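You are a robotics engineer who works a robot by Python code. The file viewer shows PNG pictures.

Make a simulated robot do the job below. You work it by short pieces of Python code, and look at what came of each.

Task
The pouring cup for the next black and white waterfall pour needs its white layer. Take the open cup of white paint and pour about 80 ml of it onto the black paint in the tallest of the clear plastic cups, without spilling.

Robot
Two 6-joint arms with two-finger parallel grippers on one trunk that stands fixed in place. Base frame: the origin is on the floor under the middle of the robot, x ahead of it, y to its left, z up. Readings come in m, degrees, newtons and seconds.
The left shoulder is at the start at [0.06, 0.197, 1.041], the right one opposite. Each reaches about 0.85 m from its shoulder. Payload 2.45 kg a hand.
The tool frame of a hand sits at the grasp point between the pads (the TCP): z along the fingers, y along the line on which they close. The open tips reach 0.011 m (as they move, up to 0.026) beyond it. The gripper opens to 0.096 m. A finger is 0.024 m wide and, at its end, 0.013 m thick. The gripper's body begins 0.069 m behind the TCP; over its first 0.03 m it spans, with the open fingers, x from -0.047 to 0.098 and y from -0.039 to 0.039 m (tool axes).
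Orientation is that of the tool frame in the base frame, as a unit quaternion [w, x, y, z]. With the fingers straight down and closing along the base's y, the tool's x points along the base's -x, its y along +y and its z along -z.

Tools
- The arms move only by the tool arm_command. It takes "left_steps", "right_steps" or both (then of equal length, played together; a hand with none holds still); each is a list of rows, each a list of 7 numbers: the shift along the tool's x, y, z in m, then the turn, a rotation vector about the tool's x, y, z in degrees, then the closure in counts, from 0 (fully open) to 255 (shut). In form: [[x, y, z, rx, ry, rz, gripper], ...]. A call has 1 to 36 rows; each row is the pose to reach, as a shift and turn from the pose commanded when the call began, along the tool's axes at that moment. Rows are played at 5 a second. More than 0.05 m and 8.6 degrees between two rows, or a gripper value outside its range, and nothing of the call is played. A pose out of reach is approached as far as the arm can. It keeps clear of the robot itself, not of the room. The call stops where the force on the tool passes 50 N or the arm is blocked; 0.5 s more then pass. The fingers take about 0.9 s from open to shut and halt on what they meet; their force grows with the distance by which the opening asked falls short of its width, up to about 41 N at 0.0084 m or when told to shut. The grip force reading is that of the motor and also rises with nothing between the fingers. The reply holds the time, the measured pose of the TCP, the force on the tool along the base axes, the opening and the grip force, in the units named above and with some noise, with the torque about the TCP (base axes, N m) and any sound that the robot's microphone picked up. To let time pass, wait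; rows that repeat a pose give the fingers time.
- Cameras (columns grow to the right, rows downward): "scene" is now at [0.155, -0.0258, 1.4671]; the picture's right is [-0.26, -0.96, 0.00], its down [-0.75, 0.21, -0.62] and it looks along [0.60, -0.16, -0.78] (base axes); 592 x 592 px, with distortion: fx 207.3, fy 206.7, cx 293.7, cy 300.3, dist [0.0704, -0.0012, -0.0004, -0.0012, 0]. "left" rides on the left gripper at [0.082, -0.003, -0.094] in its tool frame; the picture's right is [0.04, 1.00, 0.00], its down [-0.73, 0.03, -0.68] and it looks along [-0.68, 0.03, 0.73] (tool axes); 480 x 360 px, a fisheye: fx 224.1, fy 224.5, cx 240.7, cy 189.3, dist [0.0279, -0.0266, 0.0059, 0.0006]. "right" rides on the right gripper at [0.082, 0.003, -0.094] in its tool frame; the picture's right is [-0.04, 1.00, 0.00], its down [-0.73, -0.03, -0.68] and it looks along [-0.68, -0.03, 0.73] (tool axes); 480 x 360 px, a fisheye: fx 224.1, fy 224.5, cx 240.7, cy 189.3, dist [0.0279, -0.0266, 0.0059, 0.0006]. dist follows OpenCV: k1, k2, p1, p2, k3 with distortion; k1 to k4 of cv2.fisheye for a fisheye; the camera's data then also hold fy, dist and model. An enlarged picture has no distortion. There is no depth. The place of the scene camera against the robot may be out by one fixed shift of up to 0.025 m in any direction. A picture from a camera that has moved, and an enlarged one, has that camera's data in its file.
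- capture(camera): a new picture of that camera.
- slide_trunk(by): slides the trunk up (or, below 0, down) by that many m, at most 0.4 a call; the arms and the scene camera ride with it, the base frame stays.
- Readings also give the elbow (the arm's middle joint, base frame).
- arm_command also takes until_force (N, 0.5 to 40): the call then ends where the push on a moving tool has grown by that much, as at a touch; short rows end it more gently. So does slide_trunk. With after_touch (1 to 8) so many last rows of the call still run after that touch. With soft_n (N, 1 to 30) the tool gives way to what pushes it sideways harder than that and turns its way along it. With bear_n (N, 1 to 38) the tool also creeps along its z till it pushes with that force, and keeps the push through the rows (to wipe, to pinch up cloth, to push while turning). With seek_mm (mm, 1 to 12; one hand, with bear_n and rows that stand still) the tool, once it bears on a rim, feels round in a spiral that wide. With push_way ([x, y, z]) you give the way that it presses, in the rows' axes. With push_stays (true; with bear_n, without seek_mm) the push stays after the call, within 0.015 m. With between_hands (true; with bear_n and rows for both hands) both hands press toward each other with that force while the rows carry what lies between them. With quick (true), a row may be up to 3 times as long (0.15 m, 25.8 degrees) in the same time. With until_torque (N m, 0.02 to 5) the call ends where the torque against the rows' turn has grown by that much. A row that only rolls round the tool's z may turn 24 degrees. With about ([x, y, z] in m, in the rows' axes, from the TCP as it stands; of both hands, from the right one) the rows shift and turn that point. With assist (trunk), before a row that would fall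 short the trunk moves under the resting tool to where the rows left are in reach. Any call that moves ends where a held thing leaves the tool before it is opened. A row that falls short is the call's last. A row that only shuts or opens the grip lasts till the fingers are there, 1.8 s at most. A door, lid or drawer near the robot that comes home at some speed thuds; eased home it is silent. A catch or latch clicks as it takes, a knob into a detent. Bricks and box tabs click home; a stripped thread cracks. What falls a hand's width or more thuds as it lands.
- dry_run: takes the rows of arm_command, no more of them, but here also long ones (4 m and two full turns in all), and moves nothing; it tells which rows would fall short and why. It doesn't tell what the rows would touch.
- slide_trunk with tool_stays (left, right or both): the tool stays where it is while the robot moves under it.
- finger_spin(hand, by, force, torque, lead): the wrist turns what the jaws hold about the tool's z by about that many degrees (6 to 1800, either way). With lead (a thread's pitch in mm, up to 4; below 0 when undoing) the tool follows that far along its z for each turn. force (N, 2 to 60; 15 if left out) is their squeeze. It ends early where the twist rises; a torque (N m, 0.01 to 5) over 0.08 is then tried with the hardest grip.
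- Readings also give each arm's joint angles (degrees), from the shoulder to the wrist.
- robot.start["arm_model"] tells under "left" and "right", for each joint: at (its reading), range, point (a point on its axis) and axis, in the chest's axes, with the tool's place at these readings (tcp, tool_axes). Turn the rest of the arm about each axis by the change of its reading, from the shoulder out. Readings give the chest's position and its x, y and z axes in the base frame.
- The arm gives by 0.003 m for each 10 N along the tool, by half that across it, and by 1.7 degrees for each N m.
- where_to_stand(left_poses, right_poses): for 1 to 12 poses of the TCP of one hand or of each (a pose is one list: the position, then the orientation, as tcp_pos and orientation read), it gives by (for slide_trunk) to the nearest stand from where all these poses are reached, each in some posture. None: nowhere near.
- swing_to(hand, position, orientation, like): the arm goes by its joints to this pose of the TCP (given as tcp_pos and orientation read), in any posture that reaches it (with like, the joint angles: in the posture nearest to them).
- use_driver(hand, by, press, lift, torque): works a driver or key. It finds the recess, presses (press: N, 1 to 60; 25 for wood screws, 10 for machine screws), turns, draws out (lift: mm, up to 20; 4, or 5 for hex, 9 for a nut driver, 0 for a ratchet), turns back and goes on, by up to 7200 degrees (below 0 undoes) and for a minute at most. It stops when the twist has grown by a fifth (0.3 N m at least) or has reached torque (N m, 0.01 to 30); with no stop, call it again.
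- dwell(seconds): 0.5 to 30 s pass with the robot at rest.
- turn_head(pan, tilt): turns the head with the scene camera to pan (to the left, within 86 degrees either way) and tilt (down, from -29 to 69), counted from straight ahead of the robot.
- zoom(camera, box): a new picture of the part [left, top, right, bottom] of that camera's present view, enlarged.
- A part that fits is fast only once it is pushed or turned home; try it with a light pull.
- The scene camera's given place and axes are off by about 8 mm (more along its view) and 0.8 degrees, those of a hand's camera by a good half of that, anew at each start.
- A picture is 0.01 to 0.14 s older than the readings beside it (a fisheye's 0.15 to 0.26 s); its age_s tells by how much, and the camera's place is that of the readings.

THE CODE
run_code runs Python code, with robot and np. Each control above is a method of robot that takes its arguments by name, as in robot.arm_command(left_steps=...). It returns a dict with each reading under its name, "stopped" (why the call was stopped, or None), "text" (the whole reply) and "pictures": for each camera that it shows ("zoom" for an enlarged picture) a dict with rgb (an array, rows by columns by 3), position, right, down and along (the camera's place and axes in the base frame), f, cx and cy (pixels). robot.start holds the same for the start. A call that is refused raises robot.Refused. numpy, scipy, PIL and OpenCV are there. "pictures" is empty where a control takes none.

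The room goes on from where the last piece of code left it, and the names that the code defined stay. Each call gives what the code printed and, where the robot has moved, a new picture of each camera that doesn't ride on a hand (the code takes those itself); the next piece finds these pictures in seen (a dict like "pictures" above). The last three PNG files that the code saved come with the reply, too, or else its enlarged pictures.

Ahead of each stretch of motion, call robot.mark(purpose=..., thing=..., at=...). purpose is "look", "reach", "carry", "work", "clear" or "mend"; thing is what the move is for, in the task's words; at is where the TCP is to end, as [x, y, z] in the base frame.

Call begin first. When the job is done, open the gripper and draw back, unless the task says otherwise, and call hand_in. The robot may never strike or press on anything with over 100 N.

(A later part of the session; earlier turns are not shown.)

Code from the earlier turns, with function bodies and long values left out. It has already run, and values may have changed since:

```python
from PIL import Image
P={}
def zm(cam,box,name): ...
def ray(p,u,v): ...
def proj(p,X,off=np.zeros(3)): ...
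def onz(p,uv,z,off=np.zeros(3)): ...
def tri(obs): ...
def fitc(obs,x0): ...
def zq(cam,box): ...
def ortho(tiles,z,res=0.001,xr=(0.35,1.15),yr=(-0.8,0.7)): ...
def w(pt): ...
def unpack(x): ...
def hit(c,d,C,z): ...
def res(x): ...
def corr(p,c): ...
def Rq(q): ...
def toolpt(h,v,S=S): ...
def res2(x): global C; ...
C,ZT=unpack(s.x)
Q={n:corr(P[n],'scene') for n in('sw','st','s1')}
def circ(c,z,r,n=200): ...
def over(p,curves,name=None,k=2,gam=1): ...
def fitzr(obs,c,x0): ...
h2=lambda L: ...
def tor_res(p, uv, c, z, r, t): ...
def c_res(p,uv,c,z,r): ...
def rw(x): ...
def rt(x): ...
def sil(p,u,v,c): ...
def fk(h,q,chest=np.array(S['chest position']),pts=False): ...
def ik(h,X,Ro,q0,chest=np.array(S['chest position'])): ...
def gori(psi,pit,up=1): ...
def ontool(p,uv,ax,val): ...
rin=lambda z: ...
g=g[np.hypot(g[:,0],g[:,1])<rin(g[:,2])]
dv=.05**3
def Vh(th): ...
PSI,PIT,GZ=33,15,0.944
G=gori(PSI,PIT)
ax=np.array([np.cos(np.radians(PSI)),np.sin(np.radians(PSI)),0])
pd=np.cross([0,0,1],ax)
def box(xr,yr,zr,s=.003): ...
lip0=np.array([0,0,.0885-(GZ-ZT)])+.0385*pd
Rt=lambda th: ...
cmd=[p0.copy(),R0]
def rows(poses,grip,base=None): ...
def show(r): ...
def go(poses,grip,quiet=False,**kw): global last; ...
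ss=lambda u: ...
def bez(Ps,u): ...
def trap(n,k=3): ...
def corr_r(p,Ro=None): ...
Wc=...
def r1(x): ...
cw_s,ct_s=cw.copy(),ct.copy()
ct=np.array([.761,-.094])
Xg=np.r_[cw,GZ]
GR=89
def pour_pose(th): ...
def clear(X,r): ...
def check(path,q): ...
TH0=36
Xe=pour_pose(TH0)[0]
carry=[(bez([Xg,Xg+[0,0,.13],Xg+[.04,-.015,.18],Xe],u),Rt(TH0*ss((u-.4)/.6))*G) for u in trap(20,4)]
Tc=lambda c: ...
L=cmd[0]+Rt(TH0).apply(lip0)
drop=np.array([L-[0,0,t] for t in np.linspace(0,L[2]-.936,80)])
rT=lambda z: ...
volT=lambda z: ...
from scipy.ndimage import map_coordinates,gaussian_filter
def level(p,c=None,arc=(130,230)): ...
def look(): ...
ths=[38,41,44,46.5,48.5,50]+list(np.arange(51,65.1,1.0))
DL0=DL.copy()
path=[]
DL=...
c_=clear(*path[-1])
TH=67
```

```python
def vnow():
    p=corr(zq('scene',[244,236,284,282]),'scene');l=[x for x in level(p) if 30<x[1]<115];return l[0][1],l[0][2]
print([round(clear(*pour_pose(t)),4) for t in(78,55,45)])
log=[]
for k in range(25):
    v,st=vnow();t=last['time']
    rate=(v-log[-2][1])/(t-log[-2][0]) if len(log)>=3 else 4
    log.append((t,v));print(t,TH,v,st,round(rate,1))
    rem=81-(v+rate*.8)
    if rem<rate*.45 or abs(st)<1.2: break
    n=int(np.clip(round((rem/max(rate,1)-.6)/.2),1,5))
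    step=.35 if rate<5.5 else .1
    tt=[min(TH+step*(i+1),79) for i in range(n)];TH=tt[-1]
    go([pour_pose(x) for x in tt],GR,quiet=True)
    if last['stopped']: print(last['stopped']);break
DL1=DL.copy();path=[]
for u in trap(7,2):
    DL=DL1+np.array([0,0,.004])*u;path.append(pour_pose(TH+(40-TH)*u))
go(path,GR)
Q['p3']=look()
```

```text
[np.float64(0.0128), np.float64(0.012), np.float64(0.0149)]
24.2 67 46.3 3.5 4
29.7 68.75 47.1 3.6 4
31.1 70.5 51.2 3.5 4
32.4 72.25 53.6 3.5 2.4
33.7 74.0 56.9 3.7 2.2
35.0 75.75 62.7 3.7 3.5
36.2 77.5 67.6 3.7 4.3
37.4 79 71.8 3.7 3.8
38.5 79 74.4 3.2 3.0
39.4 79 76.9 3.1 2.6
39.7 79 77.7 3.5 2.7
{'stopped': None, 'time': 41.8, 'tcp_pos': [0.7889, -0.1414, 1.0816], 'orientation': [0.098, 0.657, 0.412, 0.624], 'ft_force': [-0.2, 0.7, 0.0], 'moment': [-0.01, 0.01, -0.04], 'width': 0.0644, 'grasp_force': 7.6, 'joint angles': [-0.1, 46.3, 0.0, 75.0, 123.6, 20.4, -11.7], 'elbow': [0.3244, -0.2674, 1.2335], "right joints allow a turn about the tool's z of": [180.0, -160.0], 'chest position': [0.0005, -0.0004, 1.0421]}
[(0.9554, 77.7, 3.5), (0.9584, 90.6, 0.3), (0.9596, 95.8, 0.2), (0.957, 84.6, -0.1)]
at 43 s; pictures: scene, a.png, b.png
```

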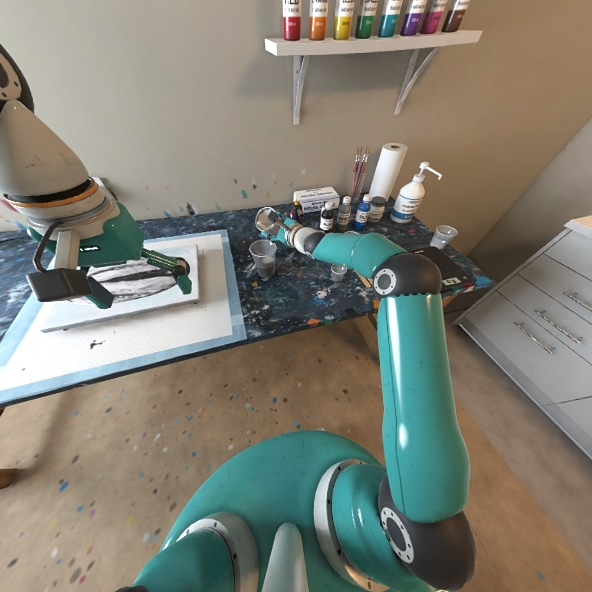

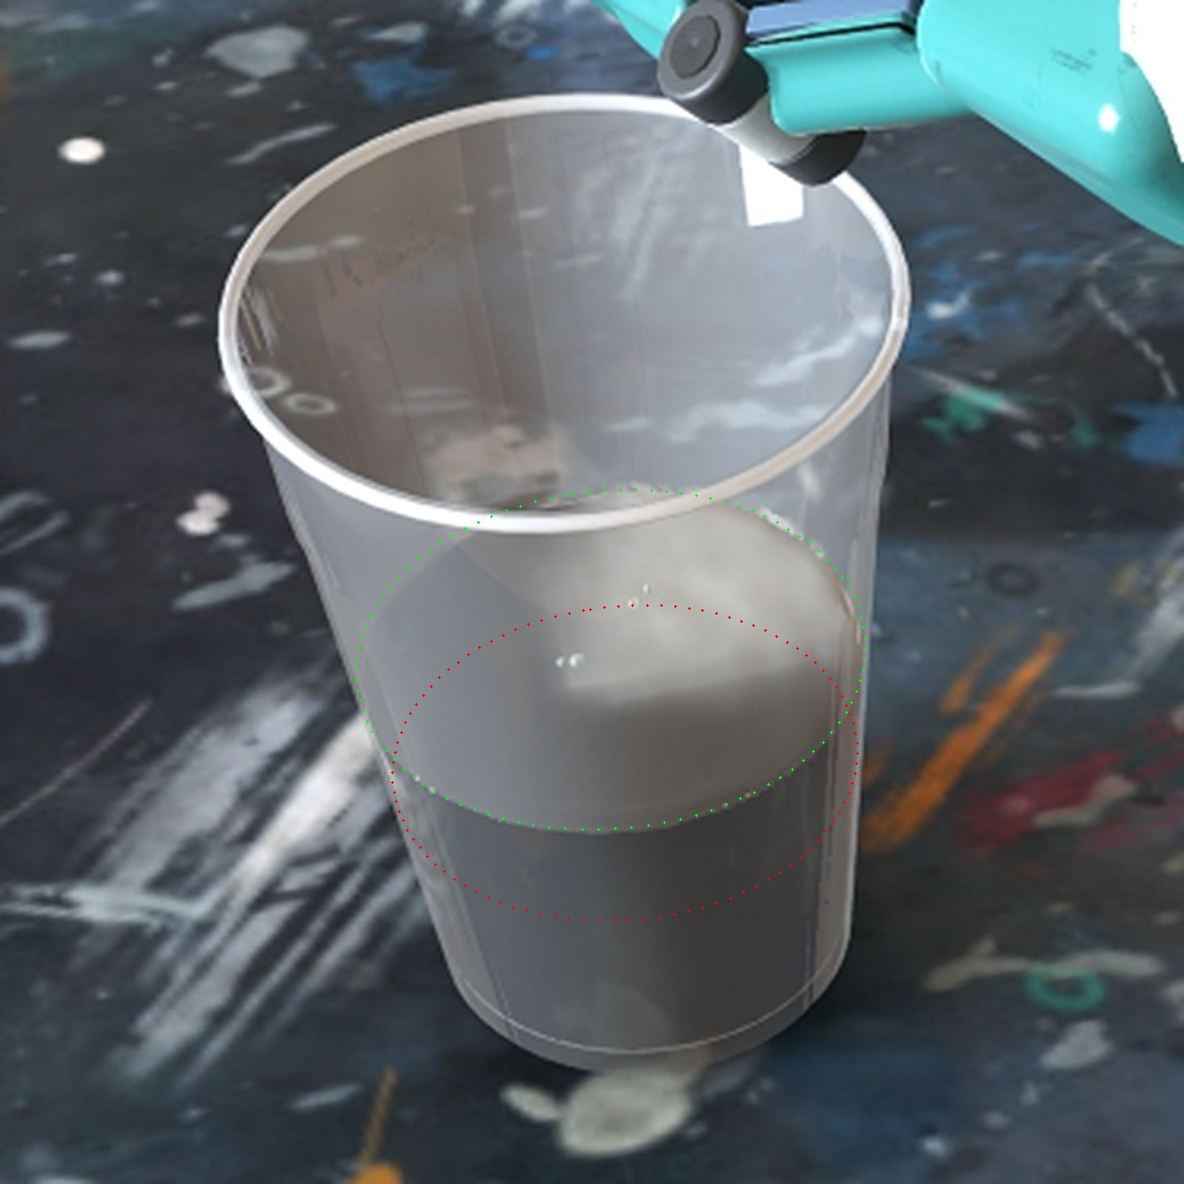

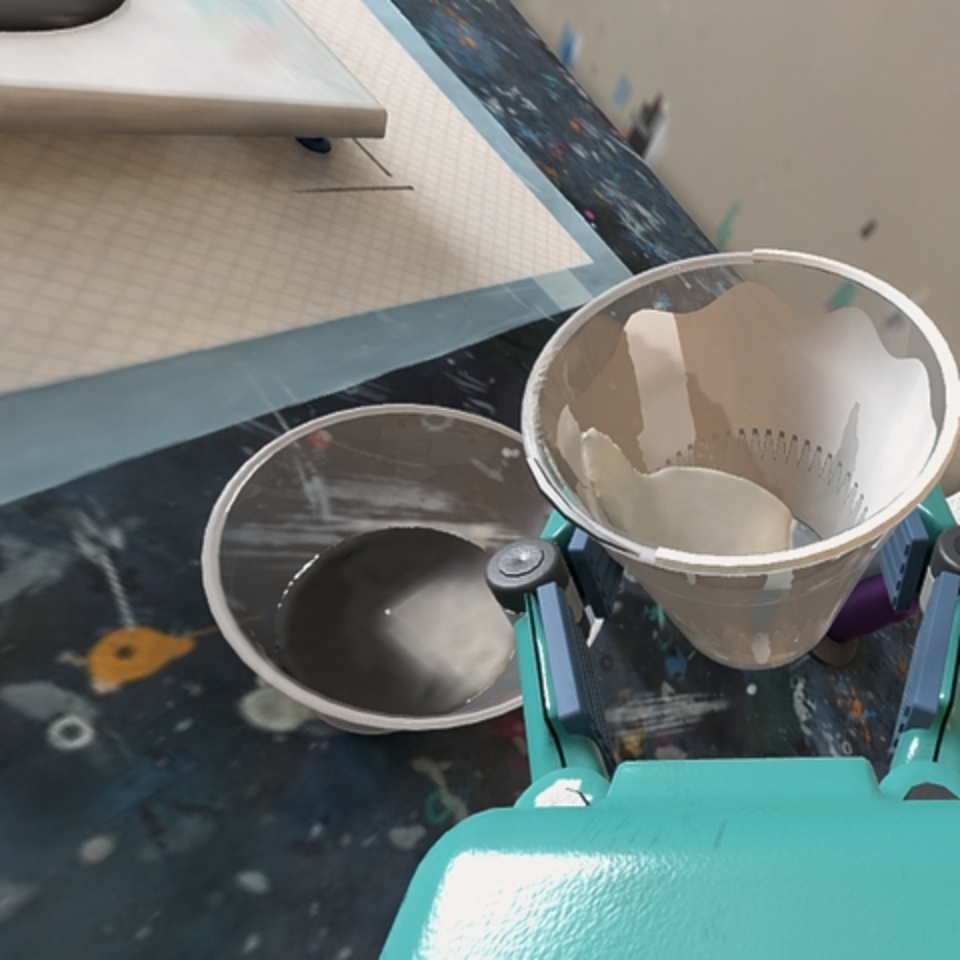

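```python
for i in range(3): print(level(corr(zq('scene',[244,236,284,282]),'scene'))[:1])
Q['s5']=corr(zq('scene',[235,200,315,285]),'scene');over(Q['s5'],[],'a.png')
p=corr(zq('left',[125,190,180,245]),'left');over(p,[circ(ct_s,.9358,.0343),circ(ct_s,.956,rT(.956))],'b.png')
# expected outline of 42 ml left in the tilted cup
h=corr_r(zq('right',[150,90,330,270]));cur=[]
t=np.radians(40);hh=g[:,2]*np.cos(t)-g[:,0]*np.sin(t);hs=np.sort(hh)
for V in(32,42,52):
    lv=hs[int(V/dv)];a=np.linspace(0,2*np.pi,240);k_=(.0372-.0267)/.0855;r0=.0267-.003*k_
    z=(lv+r0*np.cos(a)*np.sin(t))/(np.cos(t)-k_*np.cos(a)*np.sin(t));m=z>.003
    pts=(rin(z)*np.cos(a))[:,None]*pd+(rin(z)*np.sin(a))[:,None]*ax+(z-(GZ-ZT))[:,None]*[0,0,1]
    cur.append(cmd[0]+Rt(40).apply(pts[m]))
cur.append(cmd[0]+Rt(40).apply(circ((0,0),.0874-(GZ-ZT),.0382)))
over(h,cur,'c.png');
```

```text
[(0.9556, 78.6, 3.4)]
[(0.9556, 78.6, 3.4)]
[(0.9556, 78.6, 3.7)]
at 46 s; pictures: a.png, b.png, c.png
```

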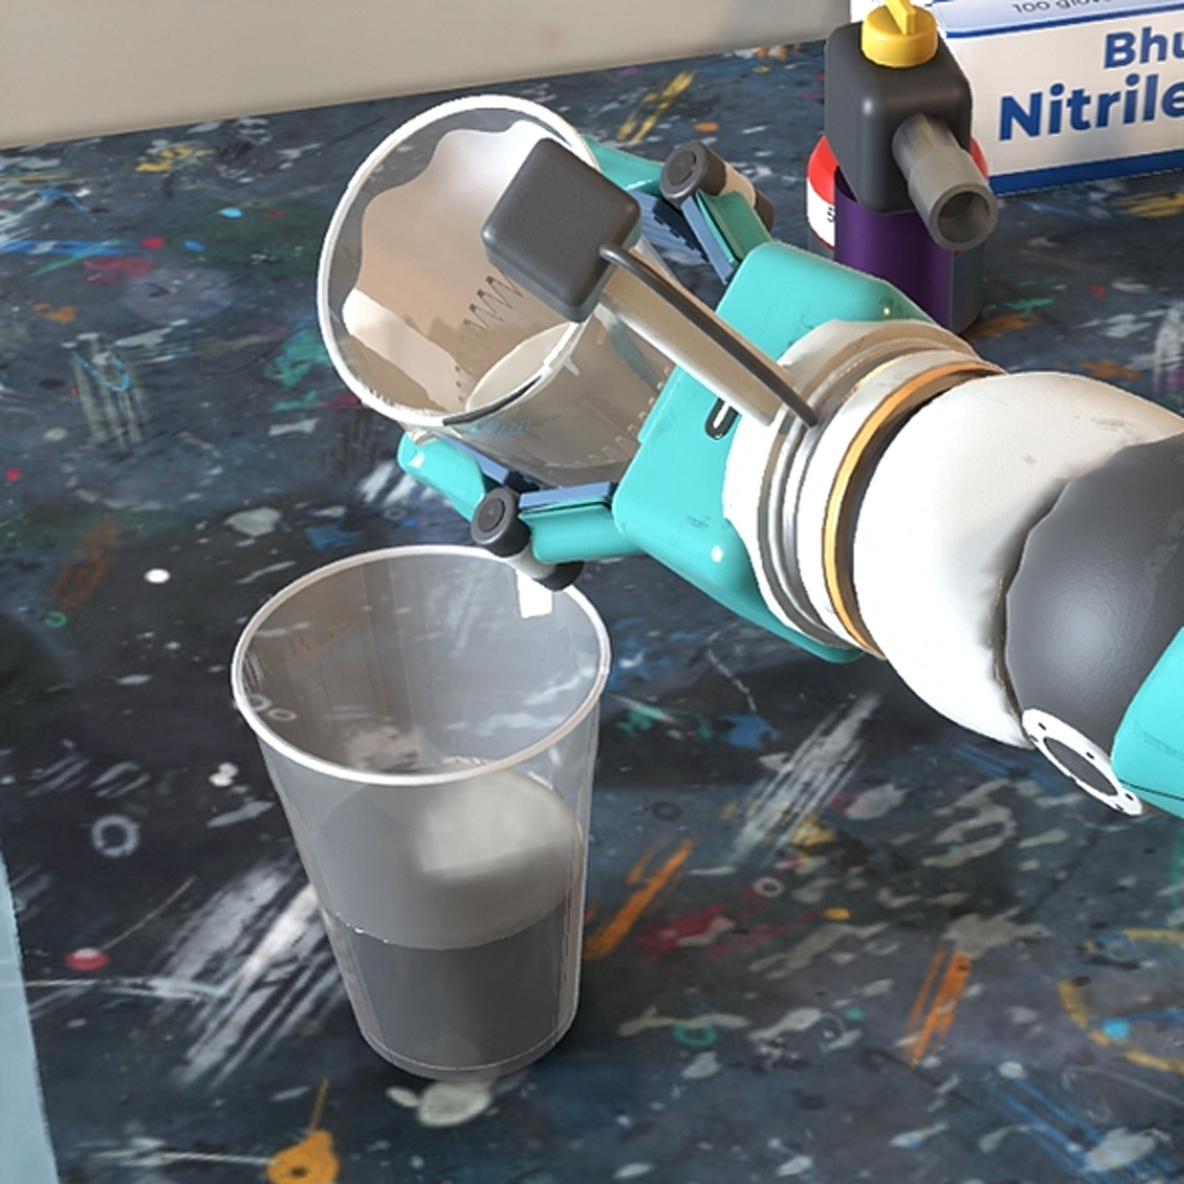

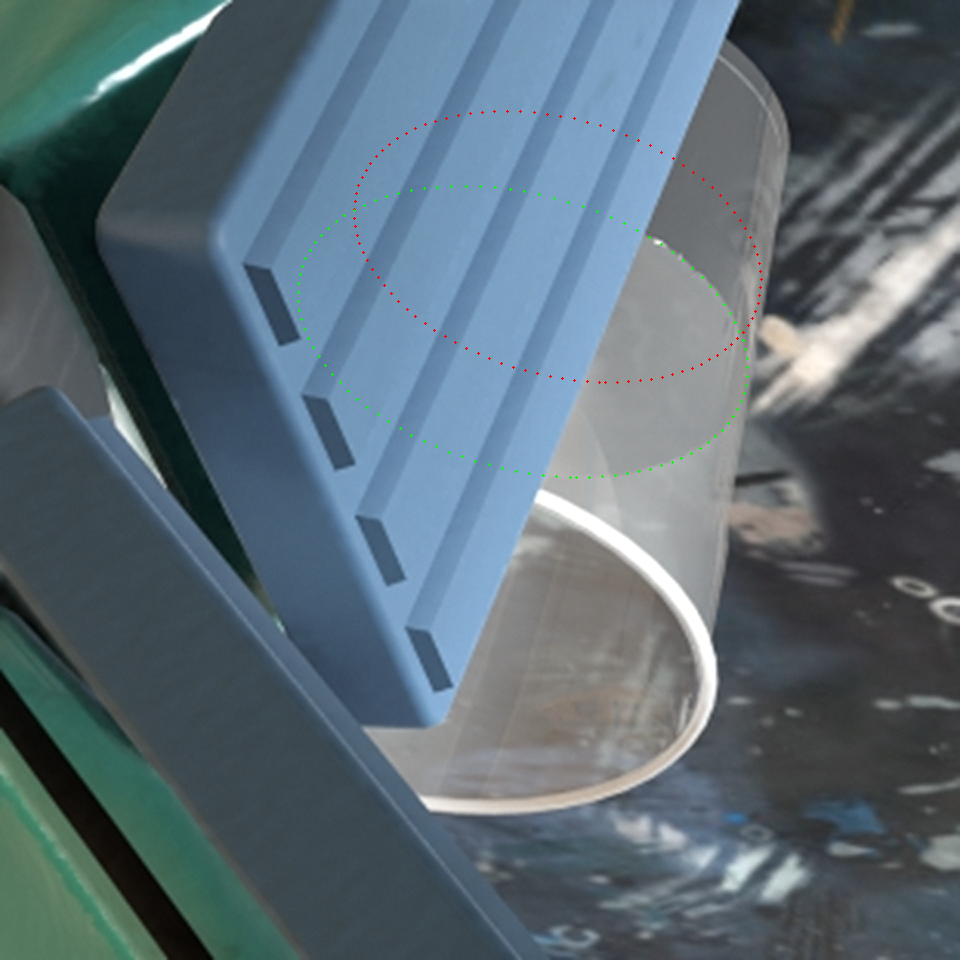

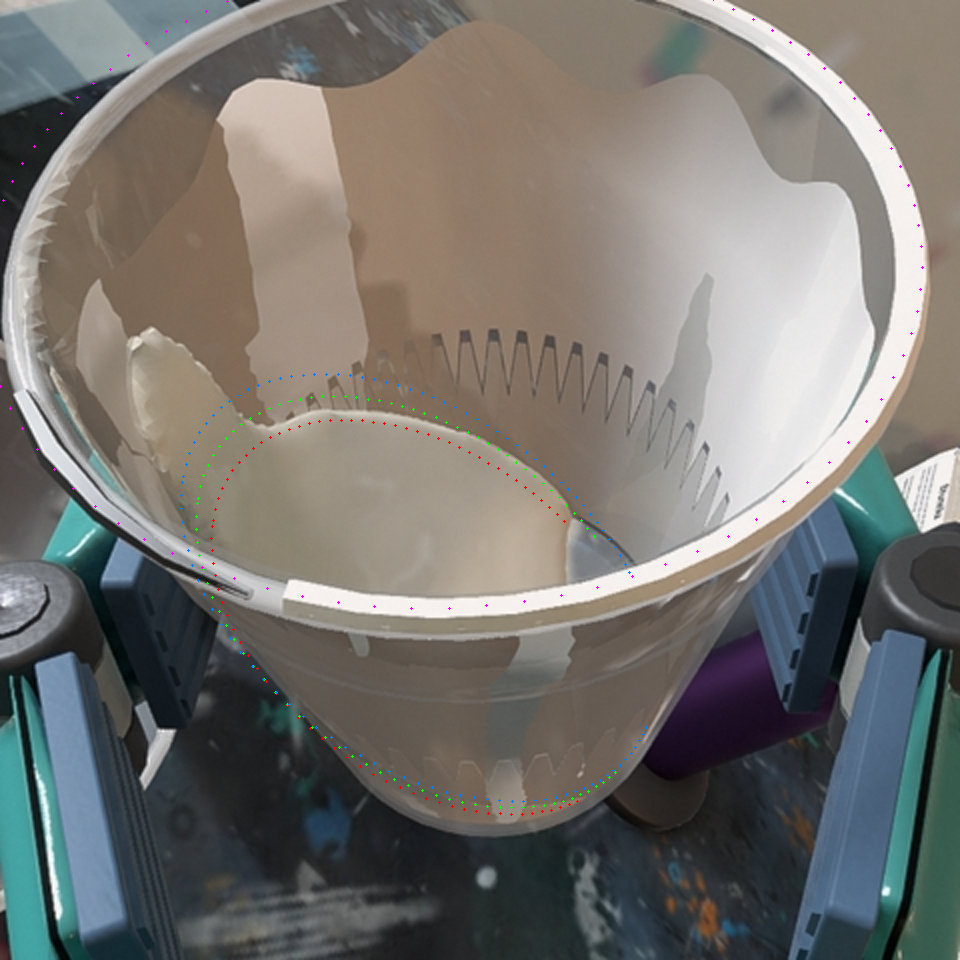

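```python
Xs=cmd[0].copy()
us=list(trap(18,4));us=us[:-1]+[.995,1.0]
back=[(bez([Xs,Xg+[.04,-.015,.18],Xg+[0,0,.13],Xg],u),Rt(40*(1-ss(u/.6)))*G) for u in us]
cs=[round(float(clear(*p)),3) for p in back];print(cs)
assert min(cs)>.012
robot.mark(purpose="carry",thing="open cup of white paint",at=[float(v) for v in Xg])
go(back,GR)
Q['s6']=corr(zq('scene',[240,235,330,325]),'scene');over(Q['s6'],Wc[:1]+Wc[2:4],'a.png')
Image.fromarray(zq('right',[110,20,370,280])['rgb']).resize((960,960),Image.BICUBIC).save('b.png')
```

```text
[0.02, 0.02, 0.023, 0.026, 0.029, 0.031, 0.032, 0.034, 0.037, 0.042, 0.047, 0.051, 0.053, 0.053, 0.051, 0.053, 0.056, 0.057, 0.057]
{'stopped': None, 'time': 50.3, 'tcp_pos': [0.6285, -0.1417, 0.9438], 'orientation': [-0.173, 0.761, 0.225, 0.583], 'ft_force': [-0.7, -0.7, -1.0], 'moment': [0.04, -0.02, 0.0], 'width': 0.0644, 'grasp_force': 7.3, 'joint angles': [10.3, 41.1, 0.0, 114.9, 132.1, 47.0, 0.9], 'elbow': [0.3045, -0.3172, 1.2406], "right joints allow a turn about the tool's z of": [170.0, -170.0], 'chest position': [0.0004, -0.0004, 1.0421]}
at 50 s; pictures: scene, a.png, b.png
```

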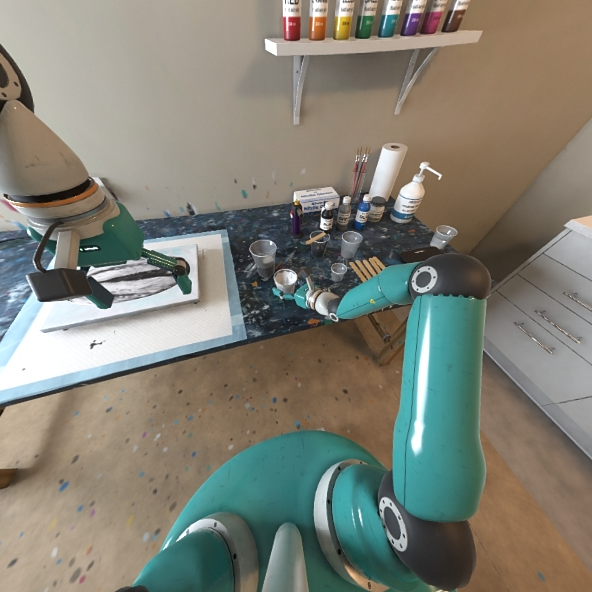

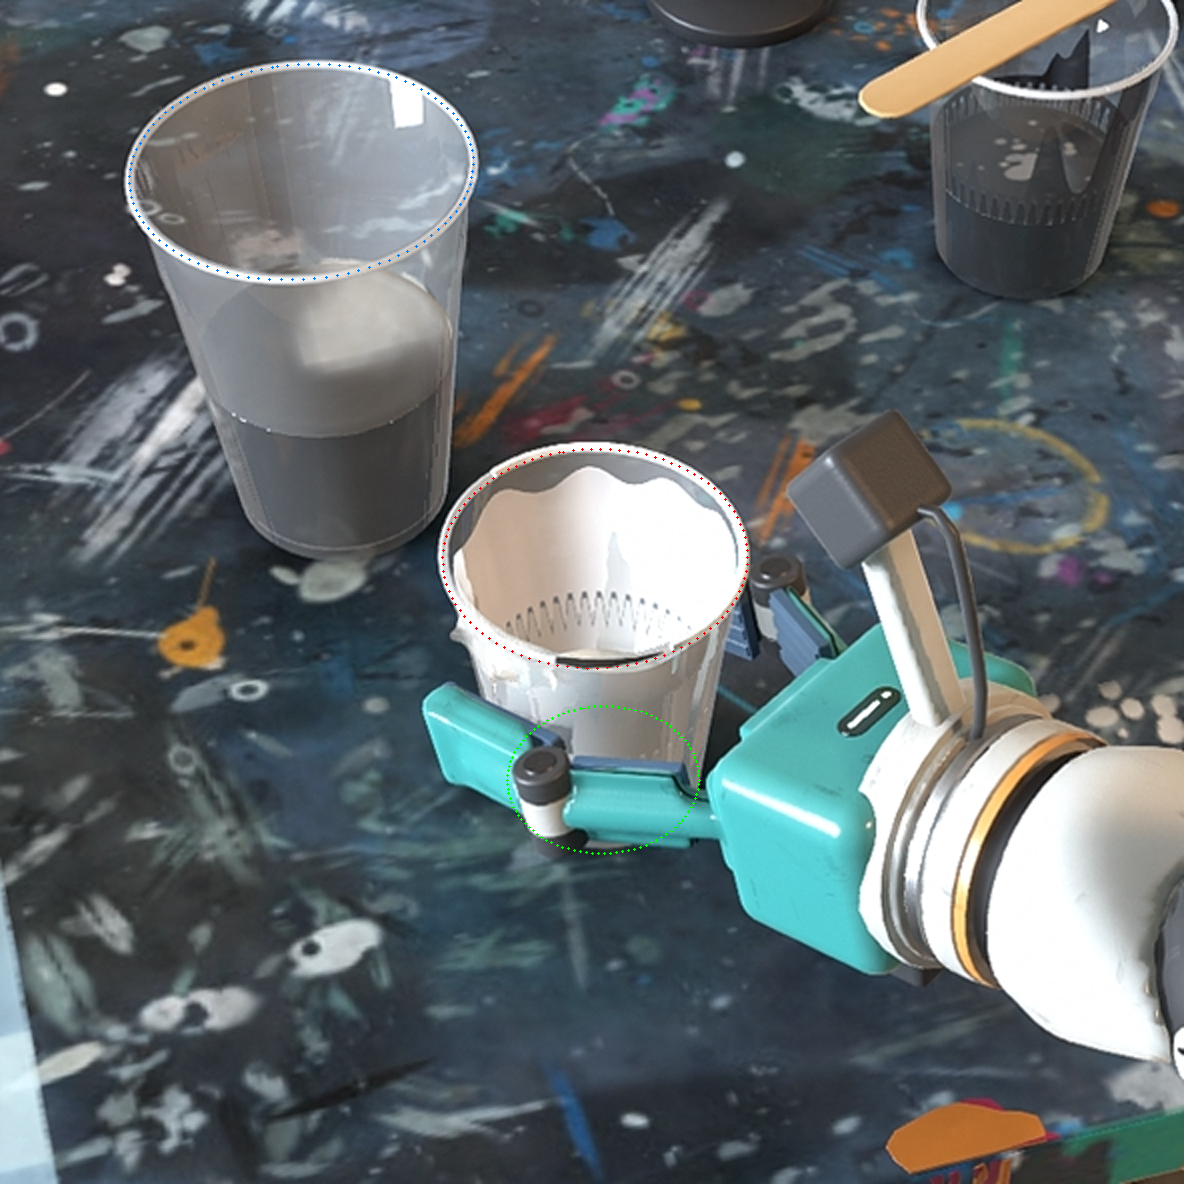

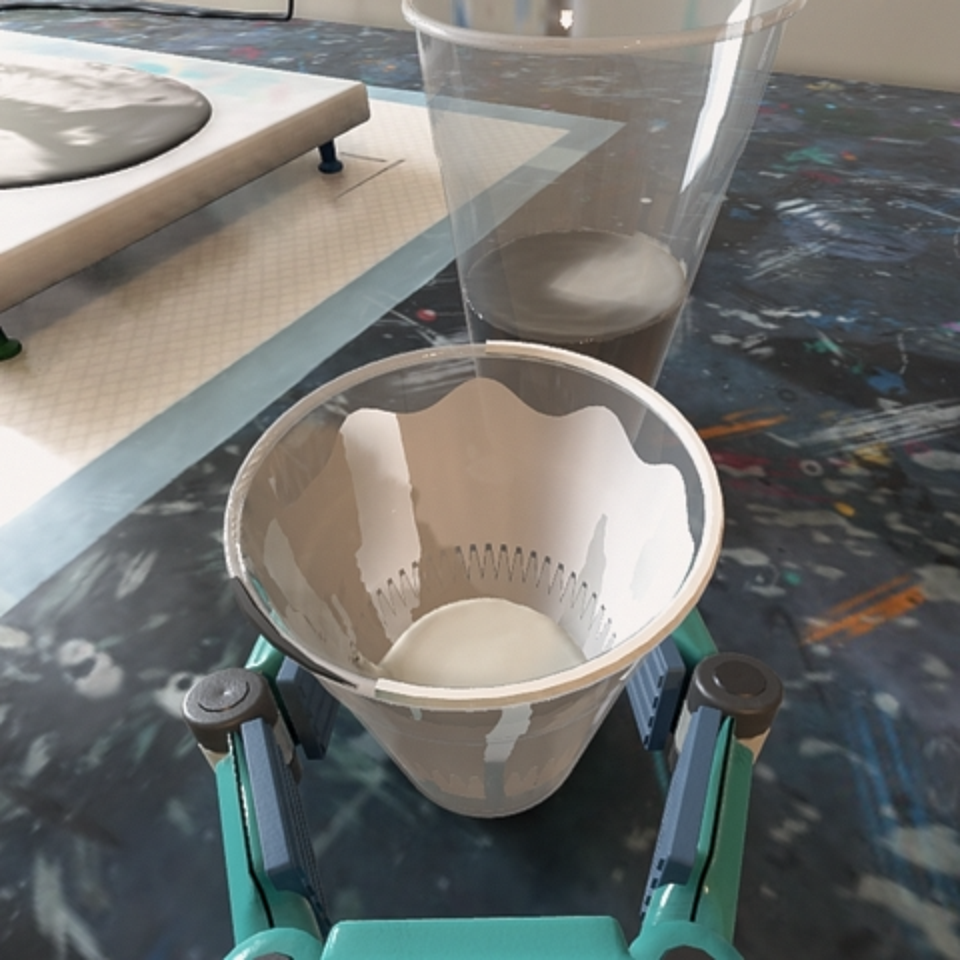

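```python
Xd=Xg-[0,0,.0016]
go([(Xd,G)],GR)
assert last['stopped'] is None
Xo=Xd-G.apply([0,0,.14])+[0,0,.05]
robot.mark(purpose="clear",thing="open cup of white paint",at=[float(v) for v in Xo])
out=[(Xd,G)]*2+[(bez([Xd,Xd-G.apply([0,0,.10]),Xo],u),G) for u in trap(8,3)]
go(out,[55,10]+[0]*8)
Q['e1']=corr(zq('scene',[230,190,380,340]),'scene');over(Q['e1'],[],'a.png')
Q['e2']=corr(zq('scene',[268,263,304,303]),'scene')
over(Q['e2'],[circ(cw_s,.9876,.0382)]+[circ(cw_s,ZT+np.sort(g[:,2])[int(V/dv)],rin(np.sort(g[:,2])[int(V/dv)])) for V in(32,42,52)],'b.png')
Q['e3']=corr(zq('scene',[235,230,315,310]),'scene');Image.fromarray(np.hstack([P['s1']['rgb'],Q['e3']['rgb']])).save('c.png')
print(level(corr(zq('scene',[244,236,284,282]),'scene'))[:1])
```

```text
{'stopped': None, 'time': 50.9, 'tcp_pos': [0.6286, -0.1428, 0.9434], 'orientation': [-0.173, 0.761, 0.225, 0.583], 'ft_force': [-0.1, -0.7, 1.6], 'moment': [0.04, 0.01, 0.01], 'width': 0.0644, 'grasp_force': 7.8, 'joint angles': [10.4, 41.3, 0.0, 114.9, 132.1, 47.1, 0.8], 'elbow': [0.3033, -0.3187, 1.2413], "right joints allow a turn about the tool's z of": [170.0, -170.0], 'chest position': [0.0002, -0.0004, 1.0422]}
{'stopped': None, 'time': 54.5, 'tcp_pos': [0.5154, -0.2154, 1.0296], 'orientation': [-0.173, 0.762, 0.224, 0.583], 'ft_force': [0.2, 1.3, 0.1], 'moment': [-0.02, 0.02, 0.01], 'width': 0.0955, 'grasp_force': 0.1, 'joint angles': [21.9, 15.0, 0.0, 134.2, 113.8, 47.6, 12.7], 'elbow': [0.1704, -0.3452, 1.3229], "right joints allow a turn about the tool's z of": [160.0, -180.0], 'chest position': [0.0002, -0.0004, 1.0421]}
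[(0.9554, 77.7, 3.8)]
at 55 s; pictures: scene, a.png, b.png, c.png
```

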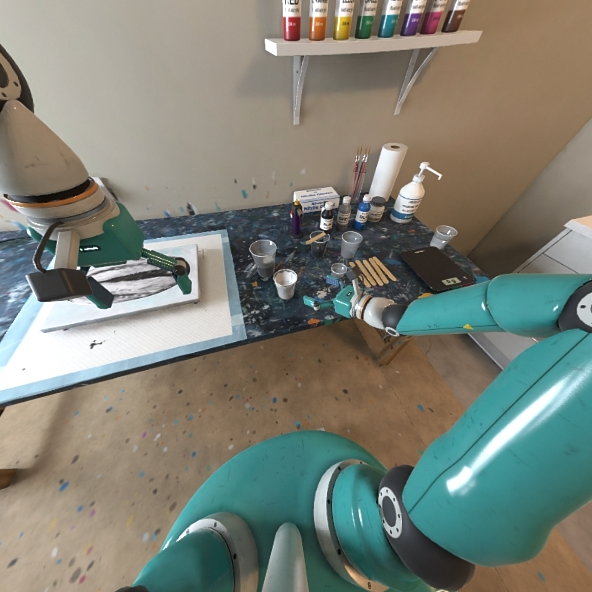

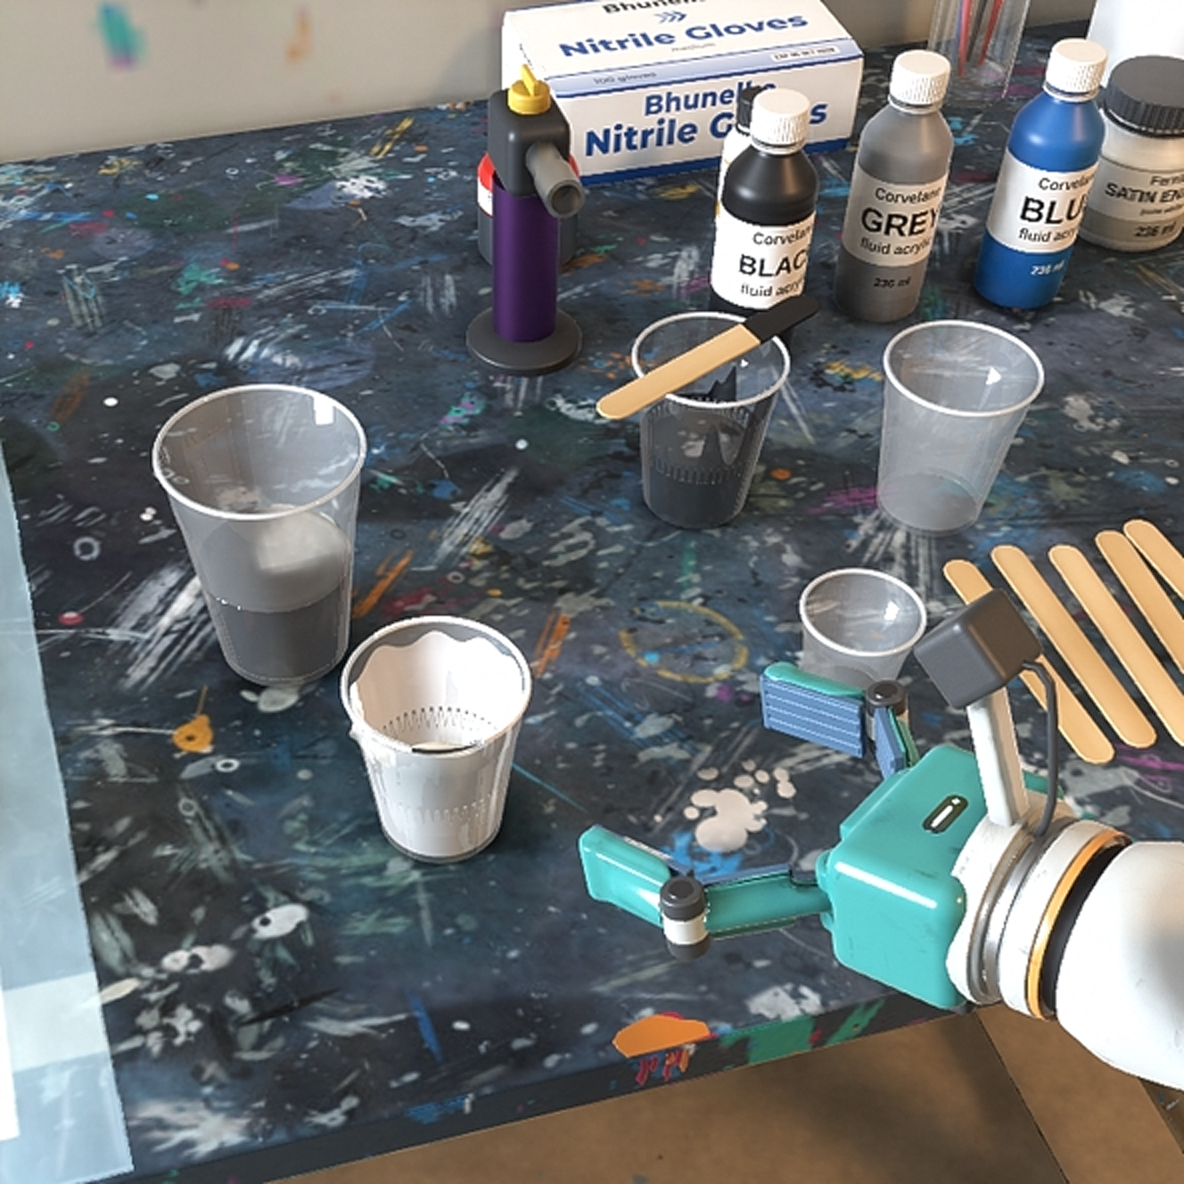

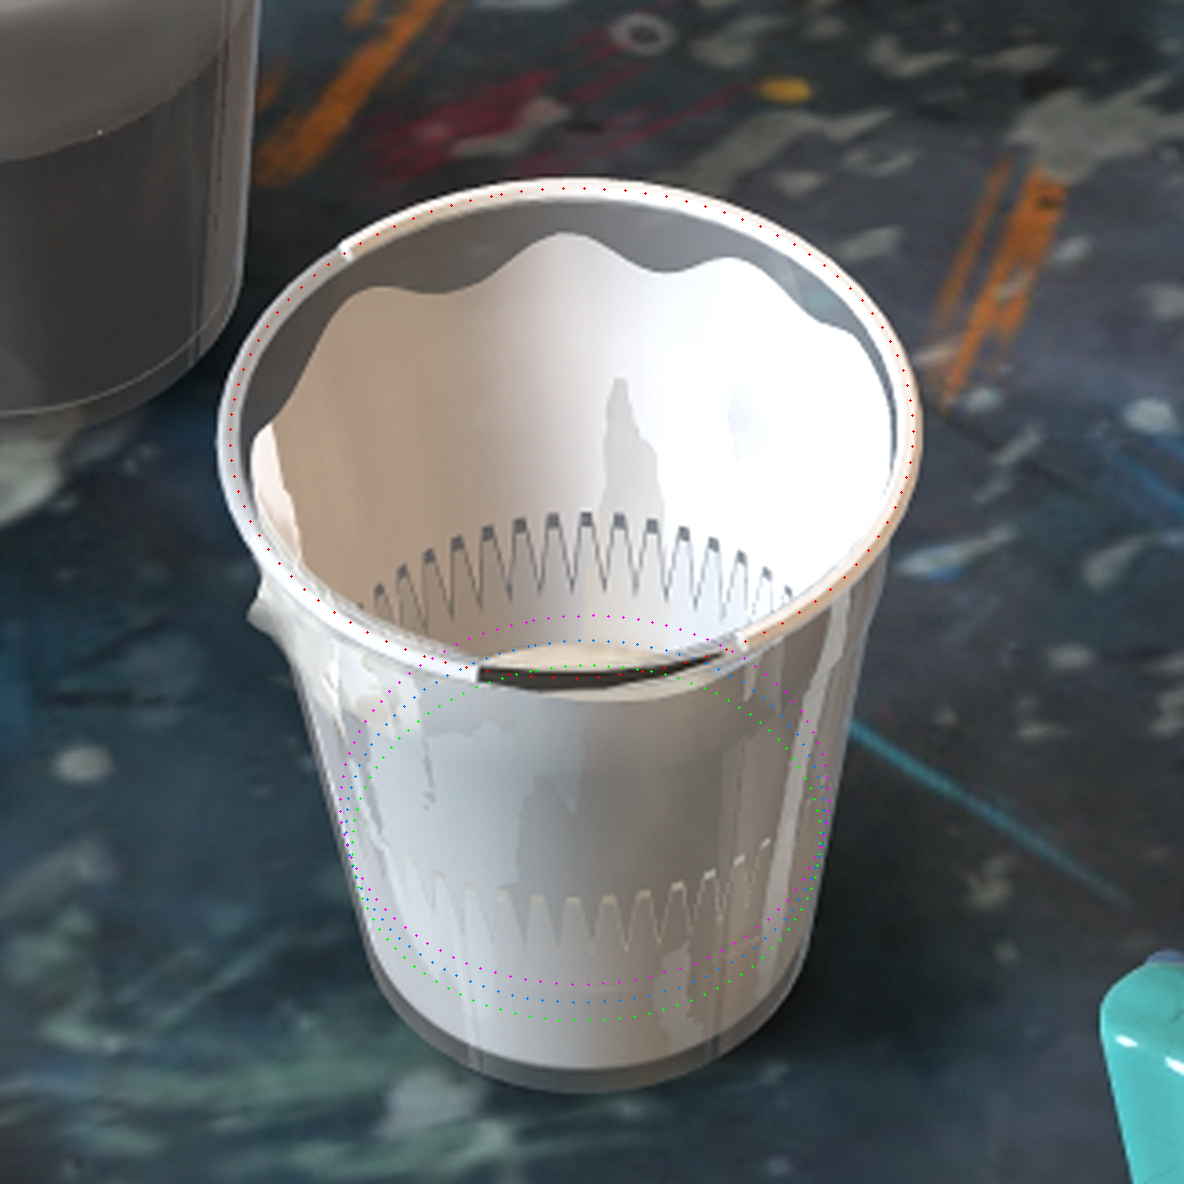

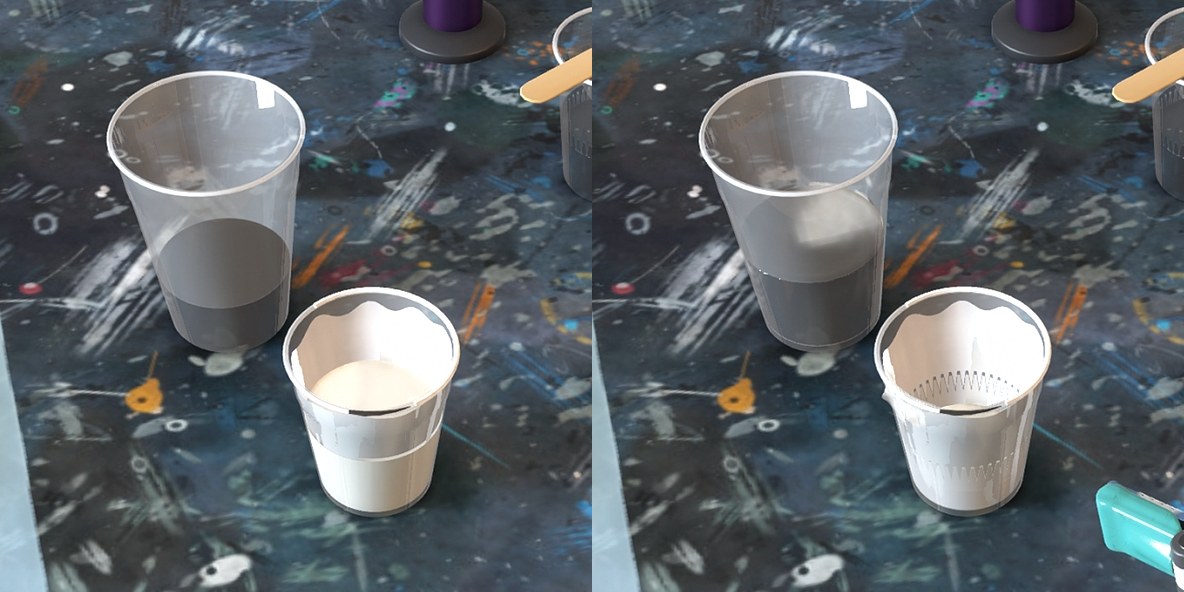

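Request:
hand_in()

```text
Handed in.
```

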